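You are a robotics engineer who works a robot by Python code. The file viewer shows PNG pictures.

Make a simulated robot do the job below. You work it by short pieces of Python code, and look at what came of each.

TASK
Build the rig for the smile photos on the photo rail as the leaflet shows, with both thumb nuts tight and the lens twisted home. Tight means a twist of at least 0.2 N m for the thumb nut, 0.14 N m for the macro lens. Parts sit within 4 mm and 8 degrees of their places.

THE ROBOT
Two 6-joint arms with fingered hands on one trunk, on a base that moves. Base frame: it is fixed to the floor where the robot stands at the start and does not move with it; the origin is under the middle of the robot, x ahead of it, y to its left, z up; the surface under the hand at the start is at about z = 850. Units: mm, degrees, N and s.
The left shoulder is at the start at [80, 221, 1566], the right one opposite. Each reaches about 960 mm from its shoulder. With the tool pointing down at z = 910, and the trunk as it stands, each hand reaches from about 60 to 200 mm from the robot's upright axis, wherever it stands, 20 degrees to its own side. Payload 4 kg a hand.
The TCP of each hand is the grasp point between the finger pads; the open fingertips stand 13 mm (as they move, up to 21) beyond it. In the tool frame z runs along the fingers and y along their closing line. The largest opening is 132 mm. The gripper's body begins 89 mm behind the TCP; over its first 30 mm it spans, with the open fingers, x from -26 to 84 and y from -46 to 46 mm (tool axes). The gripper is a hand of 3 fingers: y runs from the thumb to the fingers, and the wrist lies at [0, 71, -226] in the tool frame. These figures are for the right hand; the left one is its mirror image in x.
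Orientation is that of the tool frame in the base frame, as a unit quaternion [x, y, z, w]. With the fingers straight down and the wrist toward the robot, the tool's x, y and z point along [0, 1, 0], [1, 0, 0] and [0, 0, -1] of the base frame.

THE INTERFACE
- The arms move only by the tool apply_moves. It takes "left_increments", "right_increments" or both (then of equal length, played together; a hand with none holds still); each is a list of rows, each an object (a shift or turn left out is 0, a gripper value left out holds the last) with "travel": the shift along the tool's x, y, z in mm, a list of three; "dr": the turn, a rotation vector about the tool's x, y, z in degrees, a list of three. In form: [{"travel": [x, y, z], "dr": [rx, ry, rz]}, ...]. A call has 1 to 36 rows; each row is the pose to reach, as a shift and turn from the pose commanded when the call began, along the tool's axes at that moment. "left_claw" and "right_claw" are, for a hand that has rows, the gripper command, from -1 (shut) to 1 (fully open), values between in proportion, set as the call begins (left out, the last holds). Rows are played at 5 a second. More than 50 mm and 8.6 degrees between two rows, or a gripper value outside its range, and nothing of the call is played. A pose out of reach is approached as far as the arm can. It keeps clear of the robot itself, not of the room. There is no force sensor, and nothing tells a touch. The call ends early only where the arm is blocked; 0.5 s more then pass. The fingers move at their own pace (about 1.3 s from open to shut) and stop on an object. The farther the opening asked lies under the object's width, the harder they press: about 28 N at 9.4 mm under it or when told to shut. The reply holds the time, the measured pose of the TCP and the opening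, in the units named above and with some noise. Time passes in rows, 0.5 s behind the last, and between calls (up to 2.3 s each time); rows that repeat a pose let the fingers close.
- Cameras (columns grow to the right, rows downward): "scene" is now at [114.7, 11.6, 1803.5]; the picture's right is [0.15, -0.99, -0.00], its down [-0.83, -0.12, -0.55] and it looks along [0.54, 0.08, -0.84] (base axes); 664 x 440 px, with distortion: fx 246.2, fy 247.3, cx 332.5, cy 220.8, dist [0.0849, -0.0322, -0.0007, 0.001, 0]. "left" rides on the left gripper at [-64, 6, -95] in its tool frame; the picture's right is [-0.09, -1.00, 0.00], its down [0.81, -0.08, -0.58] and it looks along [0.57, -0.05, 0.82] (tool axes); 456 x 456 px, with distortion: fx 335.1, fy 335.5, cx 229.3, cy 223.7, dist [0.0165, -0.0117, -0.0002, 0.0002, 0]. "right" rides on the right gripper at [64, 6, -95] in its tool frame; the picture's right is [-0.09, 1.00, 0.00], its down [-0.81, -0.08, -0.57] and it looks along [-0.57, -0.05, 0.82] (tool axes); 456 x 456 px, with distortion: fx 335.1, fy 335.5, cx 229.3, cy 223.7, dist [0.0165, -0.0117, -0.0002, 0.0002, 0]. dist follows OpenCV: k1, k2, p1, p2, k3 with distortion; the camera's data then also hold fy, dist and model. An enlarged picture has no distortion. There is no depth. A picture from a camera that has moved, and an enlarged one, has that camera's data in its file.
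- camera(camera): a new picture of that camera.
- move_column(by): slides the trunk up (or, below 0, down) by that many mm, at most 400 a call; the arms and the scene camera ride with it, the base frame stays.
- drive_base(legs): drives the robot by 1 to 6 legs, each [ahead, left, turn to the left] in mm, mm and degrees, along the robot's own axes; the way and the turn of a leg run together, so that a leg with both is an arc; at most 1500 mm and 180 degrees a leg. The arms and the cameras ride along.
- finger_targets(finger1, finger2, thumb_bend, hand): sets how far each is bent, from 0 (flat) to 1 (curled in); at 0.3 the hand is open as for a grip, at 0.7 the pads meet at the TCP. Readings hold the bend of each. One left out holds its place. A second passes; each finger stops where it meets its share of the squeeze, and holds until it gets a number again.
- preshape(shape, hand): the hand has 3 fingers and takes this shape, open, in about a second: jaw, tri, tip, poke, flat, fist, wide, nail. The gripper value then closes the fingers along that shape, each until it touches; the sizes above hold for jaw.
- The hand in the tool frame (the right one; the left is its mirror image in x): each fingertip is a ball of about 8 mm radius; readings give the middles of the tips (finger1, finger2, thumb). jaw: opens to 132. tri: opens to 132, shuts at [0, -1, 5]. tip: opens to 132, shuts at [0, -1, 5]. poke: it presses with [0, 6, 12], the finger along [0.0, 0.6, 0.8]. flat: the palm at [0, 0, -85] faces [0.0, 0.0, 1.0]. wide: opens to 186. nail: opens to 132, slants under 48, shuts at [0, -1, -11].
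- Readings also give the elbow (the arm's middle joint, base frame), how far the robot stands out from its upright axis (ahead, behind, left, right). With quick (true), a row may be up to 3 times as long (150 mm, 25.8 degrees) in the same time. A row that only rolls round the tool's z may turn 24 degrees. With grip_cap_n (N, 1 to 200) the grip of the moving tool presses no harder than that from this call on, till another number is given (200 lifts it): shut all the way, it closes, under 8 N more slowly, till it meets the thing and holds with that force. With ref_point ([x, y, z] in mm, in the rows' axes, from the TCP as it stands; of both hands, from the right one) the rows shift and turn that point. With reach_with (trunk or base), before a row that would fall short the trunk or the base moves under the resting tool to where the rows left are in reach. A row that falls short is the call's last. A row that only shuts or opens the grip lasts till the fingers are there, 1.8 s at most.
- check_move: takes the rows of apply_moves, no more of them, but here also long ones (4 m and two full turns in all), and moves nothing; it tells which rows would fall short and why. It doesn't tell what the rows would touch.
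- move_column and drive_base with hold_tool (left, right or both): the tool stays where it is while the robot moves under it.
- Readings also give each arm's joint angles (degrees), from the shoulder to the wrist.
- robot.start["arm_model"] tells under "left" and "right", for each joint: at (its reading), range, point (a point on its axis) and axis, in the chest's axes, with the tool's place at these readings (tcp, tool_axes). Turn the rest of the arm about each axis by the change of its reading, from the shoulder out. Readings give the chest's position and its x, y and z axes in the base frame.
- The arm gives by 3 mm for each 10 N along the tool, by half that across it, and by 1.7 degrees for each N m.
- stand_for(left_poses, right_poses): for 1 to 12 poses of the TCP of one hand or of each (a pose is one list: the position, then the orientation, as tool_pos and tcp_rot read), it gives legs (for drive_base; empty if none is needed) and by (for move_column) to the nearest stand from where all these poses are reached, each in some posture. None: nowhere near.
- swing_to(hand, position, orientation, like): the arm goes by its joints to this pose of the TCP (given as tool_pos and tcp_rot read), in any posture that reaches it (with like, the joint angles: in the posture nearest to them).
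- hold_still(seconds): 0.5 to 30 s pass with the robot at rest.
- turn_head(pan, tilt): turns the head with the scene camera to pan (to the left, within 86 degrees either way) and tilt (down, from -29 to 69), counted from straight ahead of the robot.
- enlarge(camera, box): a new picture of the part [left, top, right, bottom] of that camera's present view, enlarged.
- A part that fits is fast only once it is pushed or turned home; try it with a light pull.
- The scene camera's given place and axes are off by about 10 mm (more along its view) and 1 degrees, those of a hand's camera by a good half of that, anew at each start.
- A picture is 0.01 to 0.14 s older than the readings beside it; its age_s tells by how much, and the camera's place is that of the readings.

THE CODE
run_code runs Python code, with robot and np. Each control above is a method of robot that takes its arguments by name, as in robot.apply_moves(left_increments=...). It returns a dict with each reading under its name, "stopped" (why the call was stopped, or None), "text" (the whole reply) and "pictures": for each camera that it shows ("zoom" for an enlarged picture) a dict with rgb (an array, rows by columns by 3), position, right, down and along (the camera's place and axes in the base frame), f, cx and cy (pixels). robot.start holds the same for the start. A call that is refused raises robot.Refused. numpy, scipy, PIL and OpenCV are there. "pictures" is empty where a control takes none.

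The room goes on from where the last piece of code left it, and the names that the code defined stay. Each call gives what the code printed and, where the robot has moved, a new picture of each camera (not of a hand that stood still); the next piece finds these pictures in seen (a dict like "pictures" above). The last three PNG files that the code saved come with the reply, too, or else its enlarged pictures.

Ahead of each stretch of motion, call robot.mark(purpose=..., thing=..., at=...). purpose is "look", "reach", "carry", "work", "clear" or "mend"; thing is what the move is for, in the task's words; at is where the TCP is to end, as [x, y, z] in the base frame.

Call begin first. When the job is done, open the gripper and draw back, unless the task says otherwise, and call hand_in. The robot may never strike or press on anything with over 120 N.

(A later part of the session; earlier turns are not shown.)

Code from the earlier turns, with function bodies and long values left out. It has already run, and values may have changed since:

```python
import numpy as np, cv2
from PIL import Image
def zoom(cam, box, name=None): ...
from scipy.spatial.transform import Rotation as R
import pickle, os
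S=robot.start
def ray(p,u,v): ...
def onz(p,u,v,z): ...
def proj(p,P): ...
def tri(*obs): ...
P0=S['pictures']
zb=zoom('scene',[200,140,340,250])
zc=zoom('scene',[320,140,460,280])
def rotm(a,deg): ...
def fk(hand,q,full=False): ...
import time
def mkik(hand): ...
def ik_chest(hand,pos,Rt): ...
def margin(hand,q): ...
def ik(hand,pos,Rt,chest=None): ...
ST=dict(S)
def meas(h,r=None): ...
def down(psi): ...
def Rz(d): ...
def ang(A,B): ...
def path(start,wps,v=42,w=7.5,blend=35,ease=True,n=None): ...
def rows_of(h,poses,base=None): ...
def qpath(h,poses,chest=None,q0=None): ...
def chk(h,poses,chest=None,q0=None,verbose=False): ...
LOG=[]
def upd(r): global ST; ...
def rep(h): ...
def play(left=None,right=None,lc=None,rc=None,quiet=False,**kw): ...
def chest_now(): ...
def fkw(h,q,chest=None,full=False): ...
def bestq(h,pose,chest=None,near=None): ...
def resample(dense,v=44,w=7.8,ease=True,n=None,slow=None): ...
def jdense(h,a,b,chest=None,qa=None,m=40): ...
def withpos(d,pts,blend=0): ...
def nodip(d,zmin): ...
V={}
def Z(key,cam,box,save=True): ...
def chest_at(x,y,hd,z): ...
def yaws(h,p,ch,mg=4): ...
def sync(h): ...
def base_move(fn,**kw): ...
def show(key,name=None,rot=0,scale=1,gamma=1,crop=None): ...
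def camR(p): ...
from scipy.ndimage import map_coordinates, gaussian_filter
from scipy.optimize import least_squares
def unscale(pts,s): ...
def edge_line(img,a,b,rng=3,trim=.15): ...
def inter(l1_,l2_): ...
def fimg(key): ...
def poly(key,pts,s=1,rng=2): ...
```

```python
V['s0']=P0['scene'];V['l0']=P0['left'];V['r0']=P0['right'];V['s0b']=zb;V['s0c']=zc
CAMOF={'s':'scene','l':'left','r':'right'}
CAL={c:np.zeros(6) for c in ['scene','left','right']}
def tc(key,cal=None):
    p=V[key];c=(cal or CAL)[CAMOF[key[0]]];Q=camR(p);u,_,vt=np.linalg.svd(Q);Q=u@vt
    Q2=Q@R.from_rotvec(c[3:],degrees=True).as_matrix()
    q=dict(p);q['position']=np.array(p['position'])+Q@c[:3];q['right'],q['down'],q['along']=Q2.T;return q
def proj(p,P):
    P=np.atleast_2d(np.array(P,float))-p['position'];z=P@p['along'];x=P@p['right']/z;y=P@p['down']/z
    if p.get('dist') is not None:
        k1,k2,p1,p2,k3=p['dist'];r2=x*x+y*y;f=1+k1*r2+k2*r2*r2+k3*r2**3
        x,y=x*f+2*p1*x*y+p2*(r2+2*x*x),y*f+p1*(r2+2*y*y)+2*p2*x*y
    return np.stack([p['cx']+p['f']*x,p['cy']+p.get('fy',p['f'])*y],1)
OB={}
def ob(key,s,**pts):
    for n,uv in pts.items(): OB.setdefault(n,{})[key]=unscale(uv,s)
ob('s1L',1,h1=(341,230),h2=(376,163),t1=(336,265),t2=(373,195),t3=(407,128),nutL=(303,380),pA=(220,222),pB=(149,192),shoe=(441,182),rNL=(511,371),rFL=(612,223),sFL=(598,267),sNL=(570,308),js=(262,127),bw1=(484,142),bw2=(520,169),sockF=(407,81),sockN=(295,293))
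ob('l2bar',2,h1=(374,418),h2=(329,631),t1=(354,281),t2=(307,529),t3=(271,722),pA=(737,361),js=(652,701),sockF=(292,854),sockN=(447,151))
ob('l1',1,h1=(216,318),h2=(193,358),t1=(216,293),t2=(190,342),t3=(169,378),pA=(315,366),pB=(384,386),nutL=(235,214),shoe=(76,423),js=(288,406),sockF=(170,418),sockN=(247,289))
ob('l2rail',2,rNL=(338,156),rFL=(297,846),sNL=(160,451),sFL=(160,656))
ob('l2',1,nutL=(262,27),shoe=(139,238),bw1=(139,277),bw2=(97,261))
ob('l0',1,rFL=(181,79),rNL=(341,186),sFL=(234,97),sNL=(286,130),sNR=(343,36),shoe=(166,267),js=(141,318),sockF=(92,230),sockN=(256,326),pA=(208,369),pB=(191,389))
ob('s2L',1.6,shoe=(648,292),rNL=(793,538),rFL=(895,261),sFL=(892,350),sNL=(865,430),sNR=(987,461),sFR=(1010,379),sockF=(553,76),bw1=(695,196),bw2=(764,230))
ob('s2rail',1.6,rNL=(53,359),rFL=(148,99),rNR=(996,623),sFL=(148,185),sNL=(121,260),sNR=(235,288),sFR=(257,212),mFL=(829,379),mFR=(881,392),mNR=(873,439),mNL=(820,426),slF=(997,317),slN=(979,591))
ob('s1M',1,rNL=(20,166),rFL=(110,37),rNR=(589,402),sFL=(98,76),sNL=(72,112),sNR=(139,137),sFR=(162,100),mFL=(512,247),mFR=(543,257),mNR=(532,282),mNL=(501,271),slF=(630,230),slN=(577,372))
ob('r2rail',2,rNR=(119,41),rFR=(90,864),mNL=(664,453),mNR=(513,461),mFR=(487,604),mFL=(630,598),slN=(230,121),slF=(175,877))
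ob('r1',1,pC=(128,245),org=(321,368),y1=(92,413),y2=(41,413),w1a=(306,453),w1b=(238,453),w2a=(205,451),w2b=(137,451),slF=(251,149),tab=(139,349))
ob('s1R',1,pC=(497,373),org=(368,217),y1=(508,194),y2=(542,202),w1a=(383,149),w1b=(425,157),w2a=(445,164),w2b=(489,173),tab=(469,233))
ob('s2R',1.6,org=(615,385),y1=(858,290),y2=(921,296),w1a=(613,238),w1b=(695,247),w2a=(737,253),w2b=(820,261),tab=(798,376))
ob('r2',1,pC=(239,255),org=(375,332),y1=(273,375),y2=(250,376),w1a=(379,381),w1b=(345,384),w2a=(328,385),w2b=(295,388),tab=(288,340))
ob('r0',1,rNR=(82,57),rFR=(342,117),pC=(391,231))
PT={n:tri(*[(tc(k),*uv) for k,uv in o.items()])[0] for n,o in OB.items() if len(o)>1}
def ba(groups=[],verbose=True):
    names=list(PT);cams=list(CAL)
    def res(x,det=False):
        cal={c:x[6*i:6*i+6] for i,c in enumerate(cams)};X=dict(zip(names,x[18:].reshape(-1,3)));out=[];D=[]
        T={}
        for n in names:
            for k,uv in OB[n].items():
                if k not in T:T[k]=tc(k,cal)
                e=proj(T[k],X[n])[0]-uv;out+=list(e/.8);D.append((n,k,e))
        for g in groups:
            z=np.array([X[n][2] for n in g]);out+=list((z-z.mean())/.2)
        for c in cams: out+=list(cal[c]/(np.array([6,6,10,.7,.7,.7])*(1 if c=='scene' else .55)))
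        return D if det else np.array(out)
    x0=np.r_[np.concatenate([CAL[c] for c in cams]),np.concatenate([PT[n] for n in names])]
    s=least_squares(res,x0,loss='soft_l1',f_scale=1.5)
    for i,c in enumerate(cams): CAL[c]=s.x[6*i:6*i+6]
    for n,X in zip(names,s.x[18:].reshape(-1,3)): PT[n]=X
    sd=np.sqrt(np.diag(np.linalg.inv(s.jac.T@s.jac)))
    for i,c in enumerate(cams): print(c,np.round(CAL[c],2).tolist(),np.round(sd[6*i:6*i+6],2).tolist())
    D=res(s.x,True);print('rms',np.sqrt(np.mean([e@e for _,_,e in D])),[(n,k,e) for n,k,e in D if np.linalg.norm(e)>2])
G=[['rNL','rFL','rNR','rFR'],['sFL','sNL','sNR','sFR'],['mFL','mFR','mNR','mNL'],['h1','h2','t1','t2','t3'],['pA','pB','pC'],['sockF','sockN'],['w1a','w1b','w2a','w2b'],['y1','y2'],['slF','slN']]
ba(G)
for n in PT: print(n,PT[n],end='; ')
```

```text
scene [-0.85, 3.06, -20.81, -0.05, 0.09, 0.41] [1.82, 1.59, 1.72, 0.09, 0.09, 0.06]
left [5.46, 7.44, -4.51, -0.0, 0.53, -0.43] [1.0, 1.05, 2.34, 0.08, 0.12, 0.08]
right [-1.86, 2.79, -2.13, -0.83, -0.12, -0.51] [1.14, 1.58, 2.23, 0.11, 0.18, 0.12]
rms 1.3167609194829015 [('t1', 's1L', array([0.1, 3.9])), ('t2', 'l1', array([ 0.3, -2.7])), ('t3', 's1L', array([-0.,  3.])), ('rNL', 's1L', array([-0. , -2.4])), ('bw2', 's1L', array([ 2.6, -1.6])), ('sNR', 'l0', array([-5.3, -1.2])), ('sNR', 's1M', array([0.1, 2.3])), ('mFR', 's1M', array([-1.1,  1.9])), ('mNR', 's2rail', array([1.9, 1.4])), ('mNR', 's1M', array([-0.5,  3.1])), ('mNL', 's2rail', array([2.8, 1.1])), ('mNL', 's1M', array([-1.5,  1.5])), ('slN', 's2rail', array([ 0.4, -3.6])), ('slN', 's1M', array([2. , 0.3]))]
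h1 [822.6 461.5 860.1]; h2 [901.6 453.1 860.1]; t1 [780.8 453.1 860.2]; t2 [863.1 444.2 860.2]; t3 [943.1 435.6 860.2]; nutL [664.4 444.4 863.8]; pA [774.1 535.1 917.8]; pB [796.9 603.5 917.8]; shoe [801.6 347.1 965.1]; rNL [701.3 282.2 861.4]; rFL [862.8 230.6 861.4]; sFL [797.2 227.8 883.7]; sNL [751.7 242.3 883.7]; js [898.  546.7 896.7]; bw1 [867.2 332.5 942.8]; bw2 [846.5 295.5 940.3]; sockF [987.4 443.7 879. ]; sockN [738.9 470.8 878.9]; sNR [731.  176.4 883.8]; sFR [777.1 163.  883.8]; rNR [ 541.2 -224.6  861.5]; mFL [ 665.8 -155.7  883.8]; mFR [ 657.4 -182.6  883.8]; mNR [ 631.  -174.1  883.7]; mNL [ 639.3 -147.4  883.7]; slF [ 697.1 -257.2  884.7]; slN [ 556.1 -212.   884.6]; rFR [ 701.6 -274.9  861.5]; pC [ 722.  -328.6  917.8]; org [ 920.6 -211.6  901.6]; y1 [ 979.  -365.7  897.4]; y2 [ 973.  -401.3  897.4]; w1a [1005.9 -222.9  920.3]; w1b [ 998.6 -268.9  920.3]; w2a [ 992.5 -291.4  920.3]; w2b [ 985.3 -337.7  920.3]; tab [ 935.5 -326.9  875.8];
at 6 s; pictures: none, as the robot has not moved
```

```python
PAR={};MOD={};SAMP={}
class Geo:
    def __init__(s): s.e=[];s.occ=[];s.cyl=[]
    def seg(s,a,b): s.e.append((np.array(a,float),np.array(b,float)))
    def loop(s,pts):
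        for i in range(len(pts)): s.seg(pts[i],pts[(i+1)%len(pts)])
    def rect(s,cx,cy,sx,sy,z,yaw=0):
        c,n=np.cos(np.radians(yaw)),np.sin(np.radians(yaw))
        return [np.array([cx+c*a*sx/2-n*b*sy/2,cy+n*a*sx/2+c*b*sy/2,z]) for a,b in((1,1),(-1,1),(-1,-1),(1,-1))]
    def solid(s,cx,cy,sx,sy,z0,z1,yaw=0): s.occ.append((np.array([cx,cy,(z0+z1)/2]),np.abs(np.array([sx,sy,z1-z0]))/2,yaw))
    def box(s,cx,cy,sx,sy,z0,z1,yaw=0,bot=True,top=True,vert=True,solid=True):
        a=s.rect(cx,cy,sx,sy,z0,yaw);b=s.rect(cx,cy,sx,sy,z1,yaw)
        if bot:s.loop(a)
        if top:s.loop(b)
        if vert:
            for p,q in zip(a,b): s.seg(p,q)
        if solid:s.solid(cx,cy,sx,sy,z0,z1,yaw)
    def frame(s,cx,cy,sx,sy,w,z0,z1,yaw=0,bot=True,inner=False,floor=False):
        s.box(cx,cy,sx,sy,z0,z1,yaw,bot=bot,solid=False)
        if inner:s.loop(s.rect(cx,cy,sx-2*w,sy-2*w,z1,yaw))
        if floor:s.loop(s.rect(cx,cy,sx-2*w,sy-2*w,z0,yaw))
        c,n=np.cos(np.radians(yaw)),np.sin(np.radians(yaw))
        for a in(1,-1):
            d=a*(sx-w)/2;s.solid(cx+c*d,cy+n*d,w,sy,z0,z1,yaw);d=a*(sy-w)/2;s.solid(cx-n*d,cy+c*d,sx,w,z0,z1,yaw)
    def circ(s,cx,cy,r,z,n=16,axis='z'):
        t=np.arange(n)*2*np.pi/n;r=r*2/(1+np.cos(np.pi/n))
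        s.loop([np.array([cx+r*np.cos(a),cy+r*np.sin(a),z]) if axis=='z' else np.array([z,cx+r*np.cos(a),cy+r*np.sin(a)]) for a in t])
    def cylz(s,cx,cy,r,z0,z1,eye,bot=True,top=True,n=16):
        if bot:s.circ(cx,cy,r,z0,n)
        if top:s.circ(cx,cy,r,z1,n)
        d=np.array([eye[0]-cx,eye[1]-cy]);D=max(np.linalg.norm(d),r*1.001);a0=np.arctan2(d[1],d[0]);da=np.arccos(r/D)
        for a in(a0+da,a0-da): s.seg([cx+r*np.cos(a),cy+r*np.sin(a),z0],[cx+r*np.cos(a),cy+r*np.sin(a),z1])
        for k in range(6): s.solid(cx,cy,2*r*.96,2*r*.26,z0,z1,30*k)
def opose(n,P):
    g=lambda k:P.get(n+'.'+k,0.)
    p=np.array([g('x'),g('y'),g('z')]);Q=R.from_euler('ZYX',[g('yaw'),g('pitch'),g('roll')],degrees=True).as_matrix()
    par=MOD[n].get('parent')
    if par: pp,PQ=opose(par,P);return pp+PQ@p,PQ@Q
    return p,Q
def toolpose(key):
    h=CAMOF[key[0]];p=V[key];Q=camR(p);u,_,vt=np.linalg.svd(Q);Q=u@vt;mp,mR=MOUNT[h];T=Q@mR.T
    return np.array(p['position'])-T@mp,T
def wpose(n,P,key):
    p,Q=opose(n,P);h=MOD[n].get('hand')
    if h:
        tp,T=TOOLAT[key][h];return tp+T@p,T@Q
    return p,Q
TOOLAT={}
def geom(n,P,key,cam):
    p,Q=wpose(n,P,key);g=Geo();t=MOD[n]['type'];MOD[n]['fn'](g,lambda k:P[t+':'+k],Q.T@(cam['position']-p));return g,p,Q
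def hidden(X,eye,g,p,Q):
    Xl=(X-p)@Q;el=Q.T@(eye-p);hid=np.zeros(len(X),bool)
    for c,hs,yaw in g.occ:
        M=Rz(yaw);o=(Xl-c)@M;d=(el-c)@M-o;h=np.maximum(hs-.35,.01)
        with np.errstate(divide='ignore',invalid='ignore'):
            t1=(-h-o)/d;t2=(h-o)/d
        lo=np.minimum(t1,t2).max(1);hi=np.maximum(t1,t2).min(1);hid|=(hi>np.maximum(lo,0))&(lo<1)
    return hid
MASK={};IMG={}
def samples(n,key,step=7,occl=()):
    cam=tc(key);g,p,Q=geom(n,PAR,key,cam);E=np.array(g.e)@Q.T+p;H,W=V[key]['rgb'].shape[:2]
    a=proj(cam,E[:,0]);b=proj(cam,E[:,1]);L=np.linalg.norm(b-a,axis=1);ids=[];ts=[]
    front=((E-cam['position'])@cam['along']).min(1)>15
    for i in np.where(front&(L>1.5))[0]:
        m=int(np.clip(L[i]/step,1,150));ids+=[i]*m;ts+=list((np.arange(m)+.5)/m)
    ids=np.array(ids,int);ts=np.array(ts)
    if not len(ids): return ids,ts,np.zeros((0,2)),np.zeros((0,2))
    X=E[ids,0]+ts[:,None]*(E[ids,1]-E[ids,0]);uv=proj(cam,X);tv=proj(cam,X+1e-3*(E[ids,1]-E[ids,0]))-uv;tv/=np.linalg.norm(tv,axis=1)[:,None]
    ok=(uv[:,0]>3)&(uv[:,0]<W-4)&(uv[:,1]>3)&(uv[:,1]<H-4)&~hidden(X,cam['position'],g,p,Q)
    for o in occl:
        if o!=n: ok&=~hidden(X,cam['position'],*geom(o,PAR,key,cam))
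    for pl in MASK.get(key,[]):
        ok&=np.array([cv2.pointPolygonTest(np.array(pl,np.float32),(float(x),float(y)),False)<0 for x,y in uv],bool)
    return ids[ok],ts[ok],uv[ok],tv[ok]
def search(n,key,rng,occl=(),thr=.12):
    ids,ts,uv,tv=samples(n,key,occl=occl)
    if not len(ids): SAMP.pop((n,key),None);return
    if key not in IMG or IMG[key][0] is not V[key]: IMG[key]=(V[key],fimg(key))
    img=IMG[key][1];nv=np.stack([-tv[:,1],tv[:,0]],1);off=np.arange(-rng-.5,rng+.51,.5);al=np.array([-2,0,2.])
    Gd=uv[:,None,None]+off[None,:,None,None]*nv[:,None,None]+al[None,None,:,None]*tv[:,None,None]
    I=np.stack([map_coordinates(img[...,c],[Gd[...,1],Gd[...,0]],order=1,mode='nearest').mean(2) for c in range(3)],-1)
    D=np.linalg.norm(np.gradient(I,.5,axis=1),axis=2)/1.73
    pk=np.zeros_like(D,bool);pk[:,1:-1]=(D[:,1:-1]>=D[:,:-2])&(D[:,1:-1]>D[:,2:])
    sc=np.sqrt(D)*pk*np.exp(-off**2/(2*(rng*.8)**2));j=np.clip(sc.argmax(1),1,len(off)-2);i=np.arange(len(j))
    y0,y1,y2=D[i,j-1],D[i,j],D[i,j+1];d=off[j]+.25*(y0-y2)/np.minimum(y0-2*y1+y2,-1e-6)
    ok=(sc.max(1)>0)&(y1>thr)
    SAMP[(n,key)]=(ids[ok],ts[ok],(uv+d[:,None]*nv)[ok],nv[ok],np.clip(y1[ok]/.6,.25,1))
def eres(n,key,P,cam):
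    if (n,key) not in SAMP: return np.zeros(0)
    ids,ts,m,nv,w=SAMP[(n,key)]
    if not len(ids): return np.zeros(0)
    g,p,Q=geom(n,P,key,cam);E=np.array(g.e);X=(E[ids,0]+ts[:,None]*(E[ids,1]-E[ids,0]))@Q.T+p
    return ((proj(cam,X)-m)*nv).sum(1)*w
def fit(pairs,free,cams=(),rngs=(6,3,2),prior={},pts=(),occl=None,verbose=True,usePT=0):
    free=list(free);cams=list(cams);x=np.r_[[PAR.get(k,0.) for k in free],np.concatenate([CAL[c] for c in cams]) if cams else []];nf=len(free);x00=x.copy()
    keys=set(k for _,k in pairs)|set(k for _,k,_,_ in pts)
    def unpack(x):
        P=dict(PAR);P.update(zip(free,x[:nf]));cal=dict(CAL)
        for i,c in enumerate(cams): cal[c]=x[nf+6*i:nf+6*i+6]
        return P,cal
    def res(x,edges=True):
        P,cal=unpack(x);T={k:tc(k,cal) for k in keys};out=[]
        if edges: out=[eres(n,k,P,T[k])/.7 for n,k in pairs]
        for n,k,X,uv in pts:
            p,Q=wpose(n,P,k);X=X(lambda kk:P[MOD[n]['type']+':'+kk]) if callable(X) else np.array(X,float);out.append((proj(T[k],p+Q@X)[0]-uv)/1.5)
        for i,k in enumerate(free):
            mu,sg=prior.get(k,(x00[i],30.)) if not np.isscalar(prior.get(k,())) else (x00[i],prior[k])
            out.append([(x[i]-mu)/sg])
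        for c in cams: out.append(cal[c]/(np.array([10,10,15,1,1,1])*(1 if c=='scene' else .6)))
        return np.concatenate(out)
    def store(x):
        P,cal=unpack(x);PAR.update(P);CAL.update(cal)
    s=None
    if len(pts): s=least_squares(res,x,kwargs=dict(edges=False));x=s.x;store(x)
    for rng in (rngs if pairs else ()):
        for n,k in pairs: search(n,k,rng,occl=occl if occl is not None else [o for o,kk in pairs if kk==k])
        s=least_squares(res,x,loss='cauchy',f_scale=max(1,rng/2.5),max_nfev=12);x=s.x;store(x)
    if verbose:
        sd=np.sqrt(np.diag(np.linalg.pinv(s.jac.T@s.jac)))
        print('  '.join('%s=%.2f(%.2f)'%(k,x[i],sd[i]) for i,k in enumerate(free)))
        for i,c in enumerate(cams): print(c,np.round(CAL[c],2).tolist(),np.round(sd[nf+6*i:nf+6*i+6],2).tolist())
        print(' | '.join('%s/%s n%d med%.2f'%(n,k,len(e),np.median(np.abs(e)) if len(e) else 0) for n,k in pairs for e in [eres(n,k,PAR,tc(k))]))
def overlay(key,objs,name=None,scale=2,gamma=.8,crop=None,marks=()):
    a=np.ascontiguousarray(show(key,None,0,scale,gamma));cols=[(255,0,0),(0,255,0),(255,255,0),(255,0,255),(0,255,255)]
    for i,n in enumerate(objs):
        ids,ts,uv,tv=samples(n,key,step=4,occl=objs)
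        for u in (uv+.5)*scale-.5: cv2.circle(a,(int(round(u[0]*16)),int(round(u[1]*16))),12,cols[i%5],-1,cv2.LINE_AA,4)
    for X in marks:
        u=(proj(tc(key),X)[0]+.5)*scale-.5;cv2.drawMarker(a,(int(round(u[0])),int(round(u[1]))),(0,255,255),cv2.MARKER_CROSS,12,1)
    if crop:a=a[crop[1]:crop[3],crop[0]:crop[2]]
    if name: Image.fromarray(a).save(name)
    return a
def newobj(n,type_,fn,pose,dims=None,**kw):
    MOD[n]=dict(type=type_,fn=fn,**kw)
    for k,v in zip(['x','y','z','yaw','pitch','roll'],list(pose)+[0,0]): PAR[n+'.'+k]=float(v)
    for k,v in (dims or {}).items(): PAR[type_+':'+k]=float(v)
def g_rail(g,d,eye):
    g.box(d('cx'),0,d('L'),d('W'),-12,0,bot=False,vert=False)
    g.frame(d('sx'),0,d('sL'),d('sW'),3.5,0,d('sH'))
    g.frame(d('mx'),0,d('mW'),d('mW'),3.5,0,d('mH'))
    g.box(d('bx'),0,d('bW'),d('bL'),0,d('bH'))
    for y in(1,-1): g.cylz(0,y*d('sy'),d('sr'),0,d('stH'),eye,bot=False,top=False)
def g_bar(g,d,eye):
    g.box(0,0,d('W'),d('L'),0,d('T'),bot=False,vert=False)
    for y in(1,-1):
        g.frame(0,y*d('sy'),d('sW'),d('sW'),3.5,d('T'),d('sH'),-y*d('sa'))
        g.circ(0,y*d('hy'),d('hr'),d('T'),10)
    for y in(-1,0,1):
        g.loop([[d('t1'),y*d('ty'),d('T')],[d('t0'),y*d('ty')+d('tw'),d('T')],[d('t0'),y*d('ty')-d('tw'),d('T')]])
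rc=(PT['rNL']+PT['rFL']+PT['rNR']+PT['rFR'])/4;a_=PT['rNR']+PT['rFR']-PT['rNL']-PT['rFL'];yaw=np.degrees(np.arctan2(a_[1],a_[0]))
st=(onz(tc('s2rail'),*unscale((414,237),1.6),862)+onz(tc('s2rail'),*unscale((380,369),1.6),862))/2
loc=lambda p:Rz(yaw).T@(p-st)
print(yaw,st,loc(rc),[loc(PT[k]) for k in ['sFL','sNR','mFL','mNR','slF','slN']])
```

```text
-107.61058193398317 [726.7  82.3 862. ] [82.8  0.  -0.6] [array([-160.1,   23.2,   21.7]), array([-91.1, -24.4,  21.8]), array([245.3,  13.9,  21.8]), array([273.3, -13.7,  21.7]), array([332.5,  74.5,  22.7]), array([332.1, -73.6,  22.6])]
at 6 s; pictures: none, as the robot has not moved
```

```python
newobj('rail','rail',g_rail,[726.7,82.3,861.5,-107.6],dict(cx=82.8,L=530,W=169,sx=-125.6,sL=69,sW=48,sH=22,mx=259.3,mW=28,mH=22,bx=332.3,bW=12,bL=149,bH=23,sy=40,sr=3,stH=18))
newobj('bar','bar',g_bar,[862.1,457.3,852,-96.1],dict(W=34,L=290,T=8,sy=125,sW=28,sH=27,sa=25,hy=40,hr=3.5,t1=13,t0=-11,tw=11,ty=81))
A=overlay('l2bar',['bar'],'a.png');A=overlay('s2rail',['rail'],'b.png',1.6);A=overlay('r2rail',['rail'],'c.png')
```

```text
at 6 s; pictures: a.png, b.png, c.png
```

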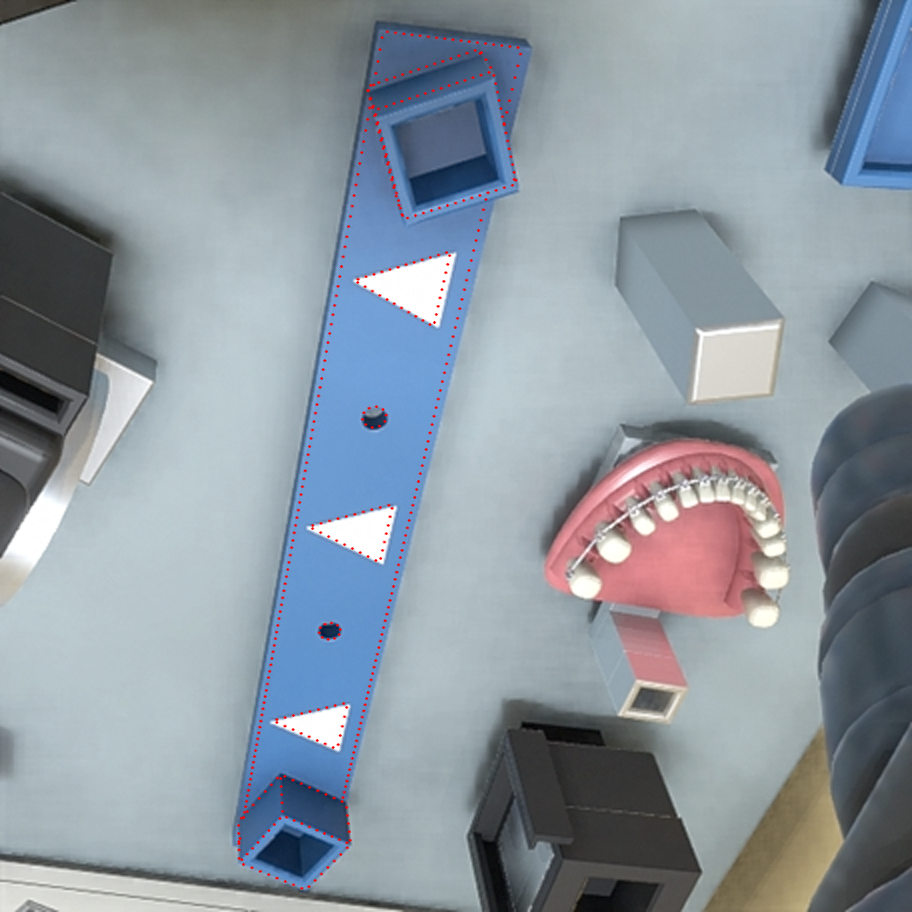

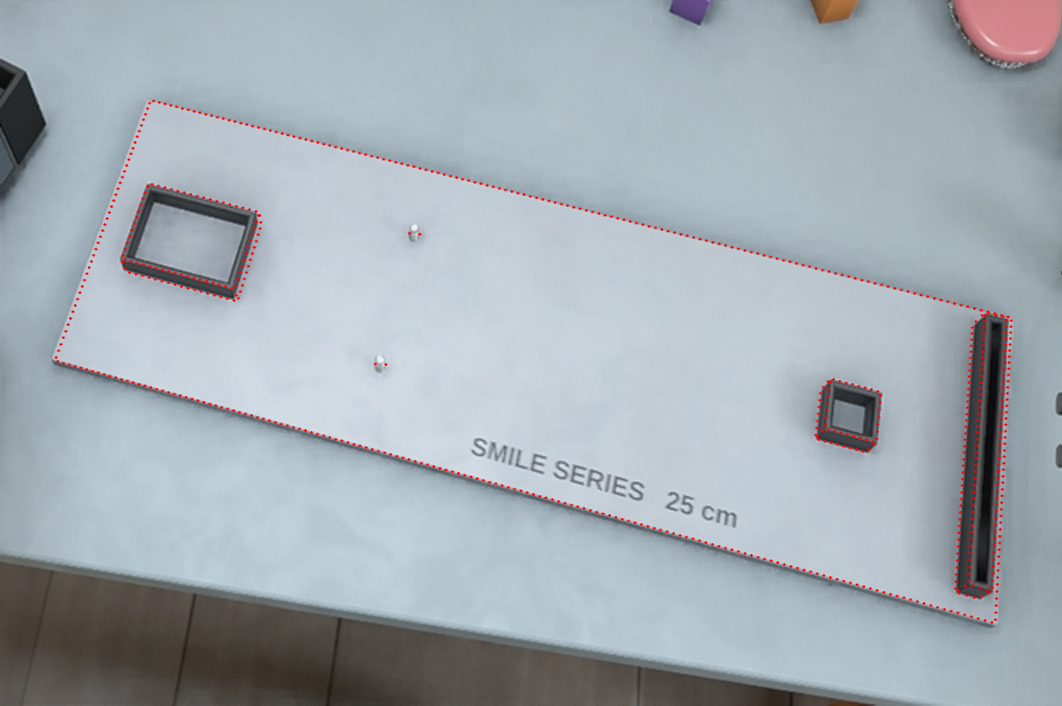

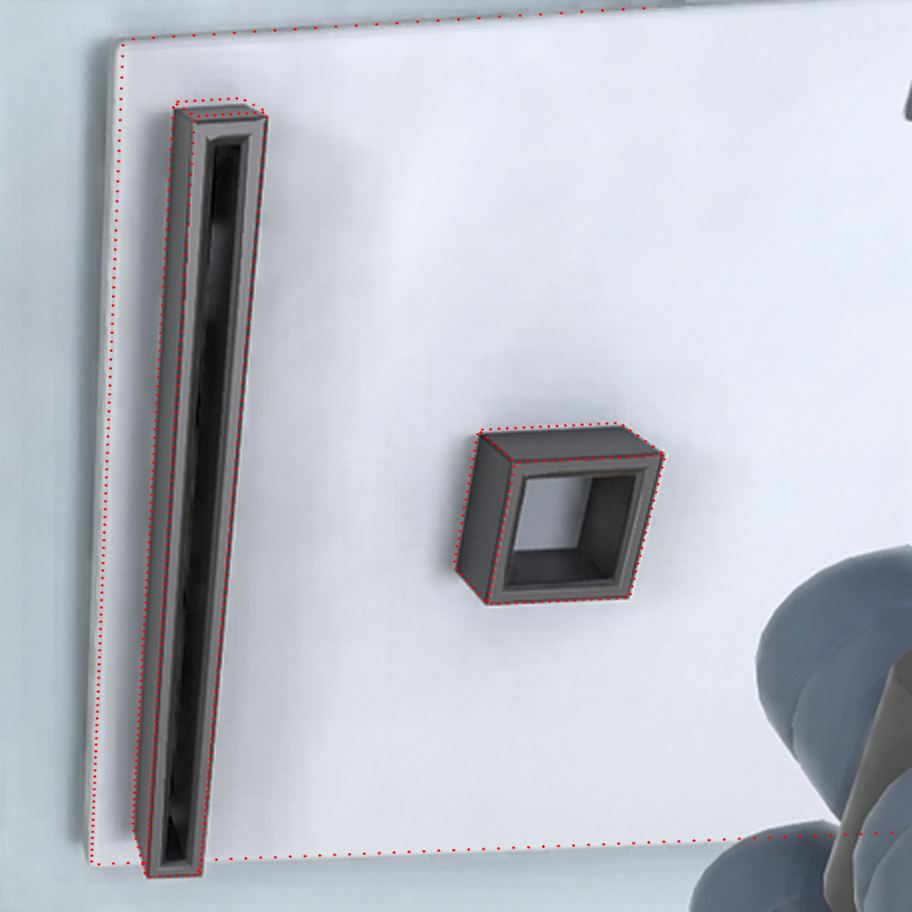

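```python
PAR['bar:W']=38;PAR['bar:L']=290
def g_bar(g,d,eye):
    g.box(0,0,d('W'),d('L'),0,d('T'),bot=True,vert=False)
    for y in(1,-1):
        g.frame(0,y*d('sy'),d('sW'),d('sW'),3.5,d('T'),d('sH'),-y*d('sa'))
        g.circ(0,y*d('hy'),d('hr'),d('T'),10)
    for y in(-1,0,1):
        g.loop([[d('t1'),y*d('ty'),d('T')],[d('t0'),y*d('ty')+d('tw'),d('T')],[d('t0'),y*d('ty')-d('tw'),d('T')]])
MOD['bar']['fn']=g_bar;PAR['bar:T']=6;PAR['bar.z']=854;PAR['bar:sH']=25
MASK['l2rail']=[[(0,175),(40,200),(40,260),(0,300)],[(0,305),(75,330),(75,456),(0,456)]]
MASK['r2rail']=[[(370,300),(456,260),(456,456),(340,456)]]
MASK['l0']=[[(120,150),(280,150),(280,300),(120,300)]]
PAIRS=[('rail',k) for k in ['s1M','s2rail','s2L','r2rail','l2rail','r0','l0','r1']]+[('bar',k) for k in ['s1L','l2bar','l1','l0']]
fr=['rail.x','rail.y','rail.z','rail.yaw']+['rail:'+k for k in 'cx L W sL sW sH mx mW mH bx bW bL bH'.split()]+['bar.x','bar.y','bar.z','bar.yaw']+['bar:'+k for k in 'W L T sy sW sH sa hy hr t1 t0 tw ty'.split()]
t=time.time();fit(PAIRS,fr,cams=['scene','left','right'],rngs=(4,2.5,1.5));print(time.time()-t)
A=overlay('l2bar',['bar'],'a.png');A=overlay('l0',['rail','bar'],'b.png',2);A=overlay('r0',['rail'],'c.png')
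```

```text
rail.x=727.55(0.17)  rail.y=83.86(0.22)  rail.z=861.47(0.98)  rail.yaw=-107.65(0.02)  rail:cx=83.86(0.11)  rail:L=533.39(0.22)  rail:W=169.00(0.08)  rail:sL=67.82(0.14)  rail:sW=47.87(0.14)  rail:sH=20.43(0.17)  rail:mx=260.97(0.20)  rail:mW=28.12(0.08)  rail:mH=20.88(0.15)  rail:bx=334.12(0.20)  rail:bW=12.18(0.06)  rail:bL=148.13(0.20)  rail:bH=22.72(0.17)  bar.x=864.28(0.30)  bar.y=458.24(0.28)  bar.z=849.06(1.01)  bar.yaw=-96.31(0.02)  bar:W=37.75(0.08)  bar:L=292.79(0.31)  bar:T=7.46(0.17)  bar:sy=124.62(0.12)  bar:sW=27.98(0.12)  bar:sH=27.21(0.21)  bar:sa=25.61(0.34)  bar:hy=39.78(0.17)  bar:hr=3.13(0.11)  bar:t1=14.37(0.41)  bar:t0=-12.24(0.12)  bar:tw=11.24(0.17)  bar:ty=81.59(0.11)
scene [-0.92, 0.39, -18.82, -0.19, 0.09, 0.43] [0.77, 0.63, 0.65, 0.04, 0.04, 0.03]
left [6.22, 6.41, -1.44, -0.06, 0.53, -0.42] [0.4, 0.38, 0.84, 0.03, 0.05, 0.03]
right [-3.19, 3.18, -1.25, -0.68, 0.1, -0.53] [0.57, 0.64, 0.79, 0.05, 0.08, 0.06]
rail/s1M n370 med0.13 | rail/s2rail n381 med0.18 | rail/s2L n122 med0.20 | rail/r2rail n359 med0.34 | rail/l2rail n114 med0.20 | rail/r0 n76 med0.52 | rail/l0 n98 med0.10 | rail/r1 n151 med0.31 | bar/s1L n226 med0.13 | bar/l2bar n346 med0.13 | bar/l1 n162 med0.13 | bar/l0 n58 med0.30
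13.71726655960083
at 6 s; pictures: a.png, b.png, c.png
```

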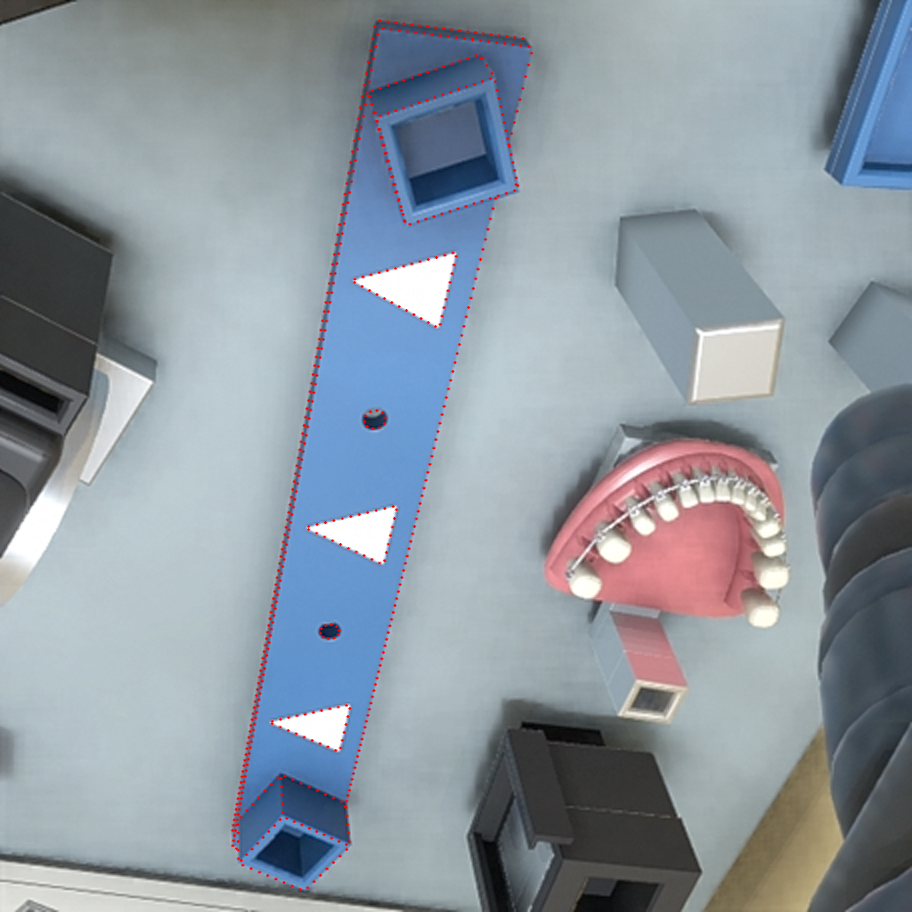

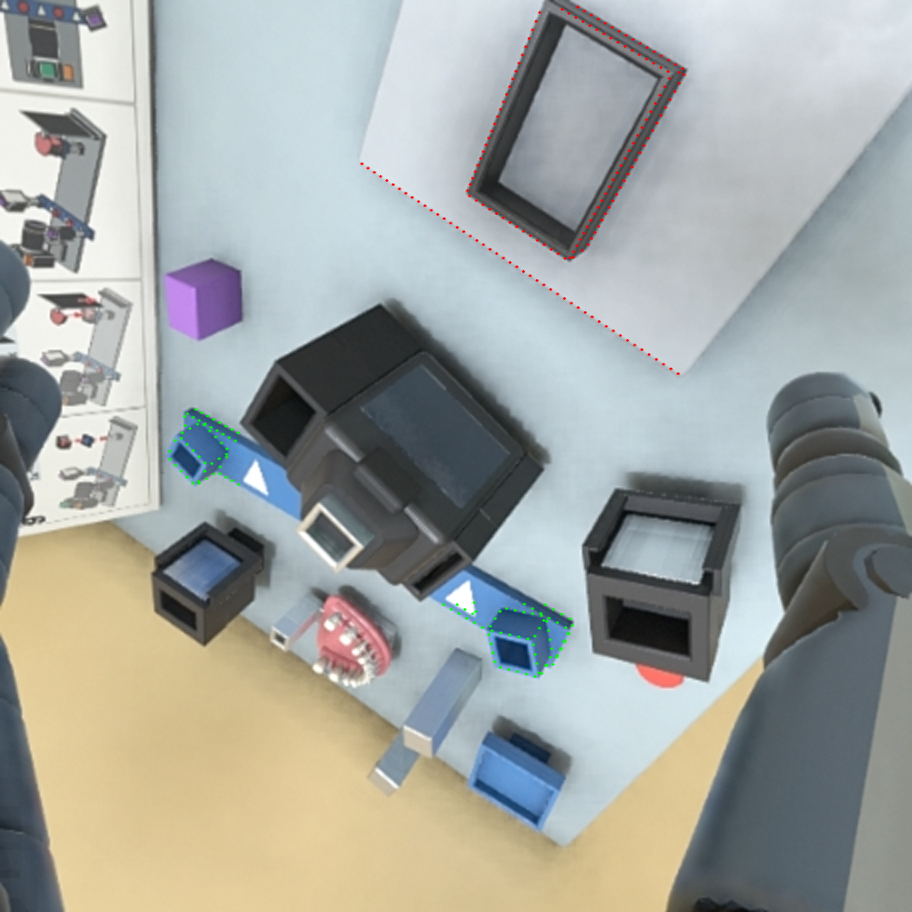

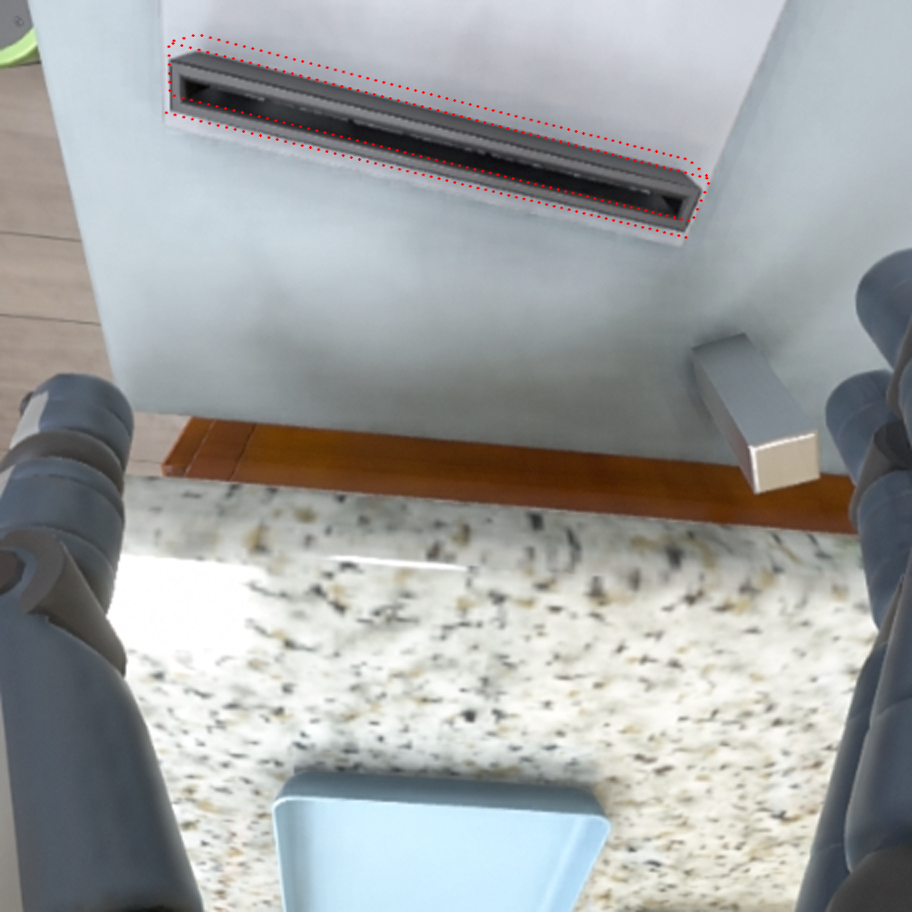

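```python
def g_rail(g,d,eye):
    xs=np.linspace(d('cx')-d('L')/2,d('cx')+d('L')/2,9);w=d('W')/2
    g.loop([[x,w,0] for x in xs]+[[x,-w,0] for x in xs[::-1]]);g.solid(d('cx'),0,d('L'),d('W'),-12,0)
    g.frame(d('sx'),0,d('sL'),d('sW'),3.5,0,d('sH'))
    g.frame(d('mx'),0,d('mW'),d('mW'),3.5,0,d('mH'))
    g.box(d('bx'),0,d('bW'),d('bL'),0,d('bH'))
    for y in(1,-1): g.cylz(0,y*d('sy'),d('sr'),0,d('stH'),eye,bot=False,top=False)
MOD['rail']['fn']=g_rail
sc=lambda a,b:(lambda d:np.array([d('bx')+a*d('bW')/2,b*d('bL')/2,d('bH')]))
pts=[('rail','r0',sc(a,b),unscale(uv,2)) for a,b,uv in[(-1,-1,(171,62)),(1,-1,(171,109)),(1,1,(685,229)),(-1,1,(702,193))]]+[('rail','r2rail',sc(a,b),unscale(uv,2)) for a,b,uv in[(-1,-1,(267,117)),(1,-1,(194,124)),(1,1,(147,878)),(-1,1,(203,876))]]+[('rail','r1',sc(a,b),unscale(uv,1)) for a,b,uv in[(1,1,(240,149)),(-1,1,(263,150))]]
fit([],[],cams=['right'],pts=pts)
fit(PAIRS,fr,cams=['scene','left','right'],rngs=(4,2.5,1.5))
A=overlay('r2rail',['rail'],'b.png');A=overlay('r0',['rail'],'c.png',crop=(100,0,800,300))
```

```text

right [0.45, -0.46, -3.39, -1.21, -0.57, -0.71] [1.43, 0.88, 0.75, 0.14, 0.24, 0.2]

rail.x=725.96(0.18)  rail.y=82.34(0.23)  rail.z=868.58(1.05)  rail.yaw=-107.64(0.02)  rail:cx=83.81(0.11)  rail:L=533.20(0.23)  rail:W=168.99(0.08)  rail:sL=67.72(0.14)  rail:sW=47.55(0.15)  rail:sH=20.39(0.17)  rail:mx=260.80(0.21)  rail:mW=28.08(0.08)  rail:mH=20.58(0.16)  rail:bx=333.80(0.21)  rail:bW=12.12(0.05)  rail:bL=148.02(0.18)  rail:bH=22.85(0.16)  bar.x=862.22(0.31)  bar.y=456.31(0.28)  bar.z=856.31(1.06)  bar.yaw=-96.27(0.02)  bar:W=37.66(0.08)  bar:L=292.26(0.31)  bar:T=7.51(0.17)  bar:sy=124.48(0.12)  bar:sW=27.91(0.12)  bar:sH=27.27(0.21)  bar:sa=25.64(0.33)  bar:hy=39.66(0.16)  bar:hr=3.08(0.11)  bar:t1=14.33(0.39)  bar:t0=-12.21(0.12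)  bar:tw=11.21(0.17)  bar:ty=81.48(0.11)
scene [0.79, -2.37, -24.87, -0.21, 0.07, 0.42] [0.73, 0.64, 0.7, 0.04, 0.04, 0.03]
left [4.44, 8.33, -7.6, -0.13, 0.52, -0.45] [0.42, 0.4, 0.91, 0.03, 0.05, 0.03]
right [-3.89, 2.75, -8.02, -1.24, -0.11, -0.38] [0.56, 0.76, 0.83, 0.05, 0.09, 0.06]
rail/s1M n363 med0.13 | rail/s2rail n370 med0.18 | rail/s2L n118 med0.25 | rail/r2rail n381 med0.29 | rail/l2rail n128 med0.21 | rail/r0 n176 med0.20 | rail/l0 n142 med0.15 | rail/r1 n109 med0.41 | bar/s1L n225 med0.12 | bar/l2bar n346 med0.13 | bar/l1 n162 med0.12 | bar/l0 n59 med0.39
at 6 s; pictures: b.png, c.png
```

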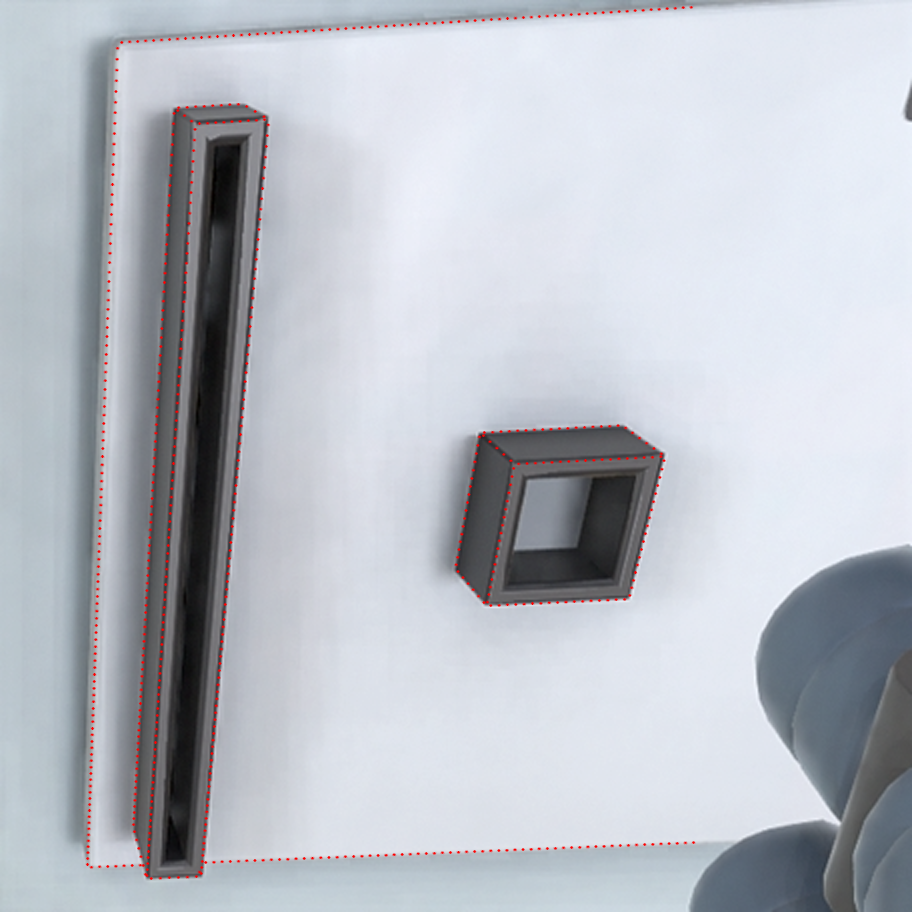

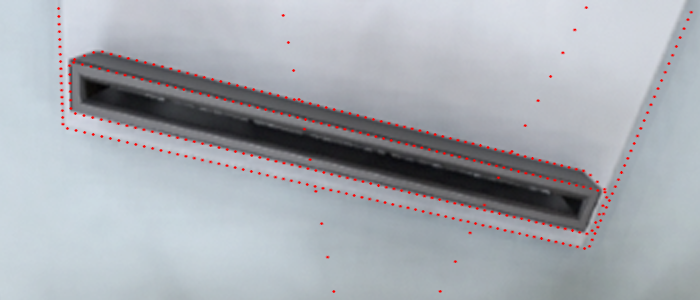

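```python
_proj=proj
def proj(p,P):
    P=np.atleast_2d(np.array(P,float))-p['position'];z=P@p['along'];x=P@p['right']/z;y=P@p['down']/z
    if p.get('dist') is not None:
        k1,k2,p1,p2,k3=p['dist'];r2=np.minimum(x*x+y*y,2.6);f=1+k1*r2+k2*r2*r2+k3*r2**3
        x,y=x*f+2*p1*x*y+p2*(r2+2*x*x),y*f+p1*(r2+2*y*y)+2*p2*x*y
    return np.stack([p['cx']+p['f']*x,p['cy']+p.get('fy',p['f'])*y],1)
MO={'left':[],'right':[]}
for h,ps_ in (('left',[(P0['left'],S),(V['l1'],LOG[0]),(V['l2'],LOG[1])]),('right',[(P0['right'],S),(V['r1'],LOG[0]),(V['r2'],LOG[1])])):
    for p,r in ps_:
        t,Q=meas(h,r);MO[h].append((Q.T@(p['position']-t),Q.T@camR(p)))
MOUNT={}
def remount():
    sg=np.array([-1,1,1])
    allp=np.array([m[0]*sg for m in MO['left']]+[m[0] for m in MO['right']]);mp=allp.mean(0)
    for h in MO: MOUNT[h]=(np.clip(mp,[63.5,5.5,-95.5],[64.5,6.5,-94.5])*(sg if h=='left' else 1),R.from_matrix([m[1] for m in MO[h]]).mean().as_matrix())
    return mp
print(remount())
def sph(key,X,r,n=40):
    c=tc(key);d=X-c['position'];D=np.linalg.norm(d);d/=D;e1=np.cross(d,[0.1,0.3,1]);e1/=np.linalg.norm(e1);e2=np.cross(d,e1)
    t=np.arange(n)*2*np.pi/n;rr=r*np.sqrt(1-r*r/D/D);return proj(c,X-d*r*r/D+rr*(np.cos(t)[:,None]*e1+np.sin(t)[:,None]*e2))
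def tipsov(key,scale=1,gamma=.7,r=8):
    h=CAMOF[key[0]];tp,T=toolpose(key);a=np.ascontiguousarray(show(key,None,0,scale,gamma))
    for f in ST[h+'_fingertips']:
        for u in (sph(key,tp+T@np.array(f),r)+.5)*scale-.5: cv2.circle(a,(int(round(u[0])),int(round(u[1]))),1,(255,0,0),-1)
    return a
Z('lt1','left',[330,150,456,276],False);Z('lt2','left',[0,110,150,260],False);Z('rt1','right',[0,150,126,276],False);Z('rt2','right',[306,110,456,260],False)
Image.fromarray(np.vstack([np.hstack([tipsov('lt2'),tipsov('lt1')]),np.hstack([tipsov('rt1'),tipsov('rt2')])])).save('a.png')
```

```text
[ 63.3   6.2 -95. ]
at 6 s; pictures: a.png
```

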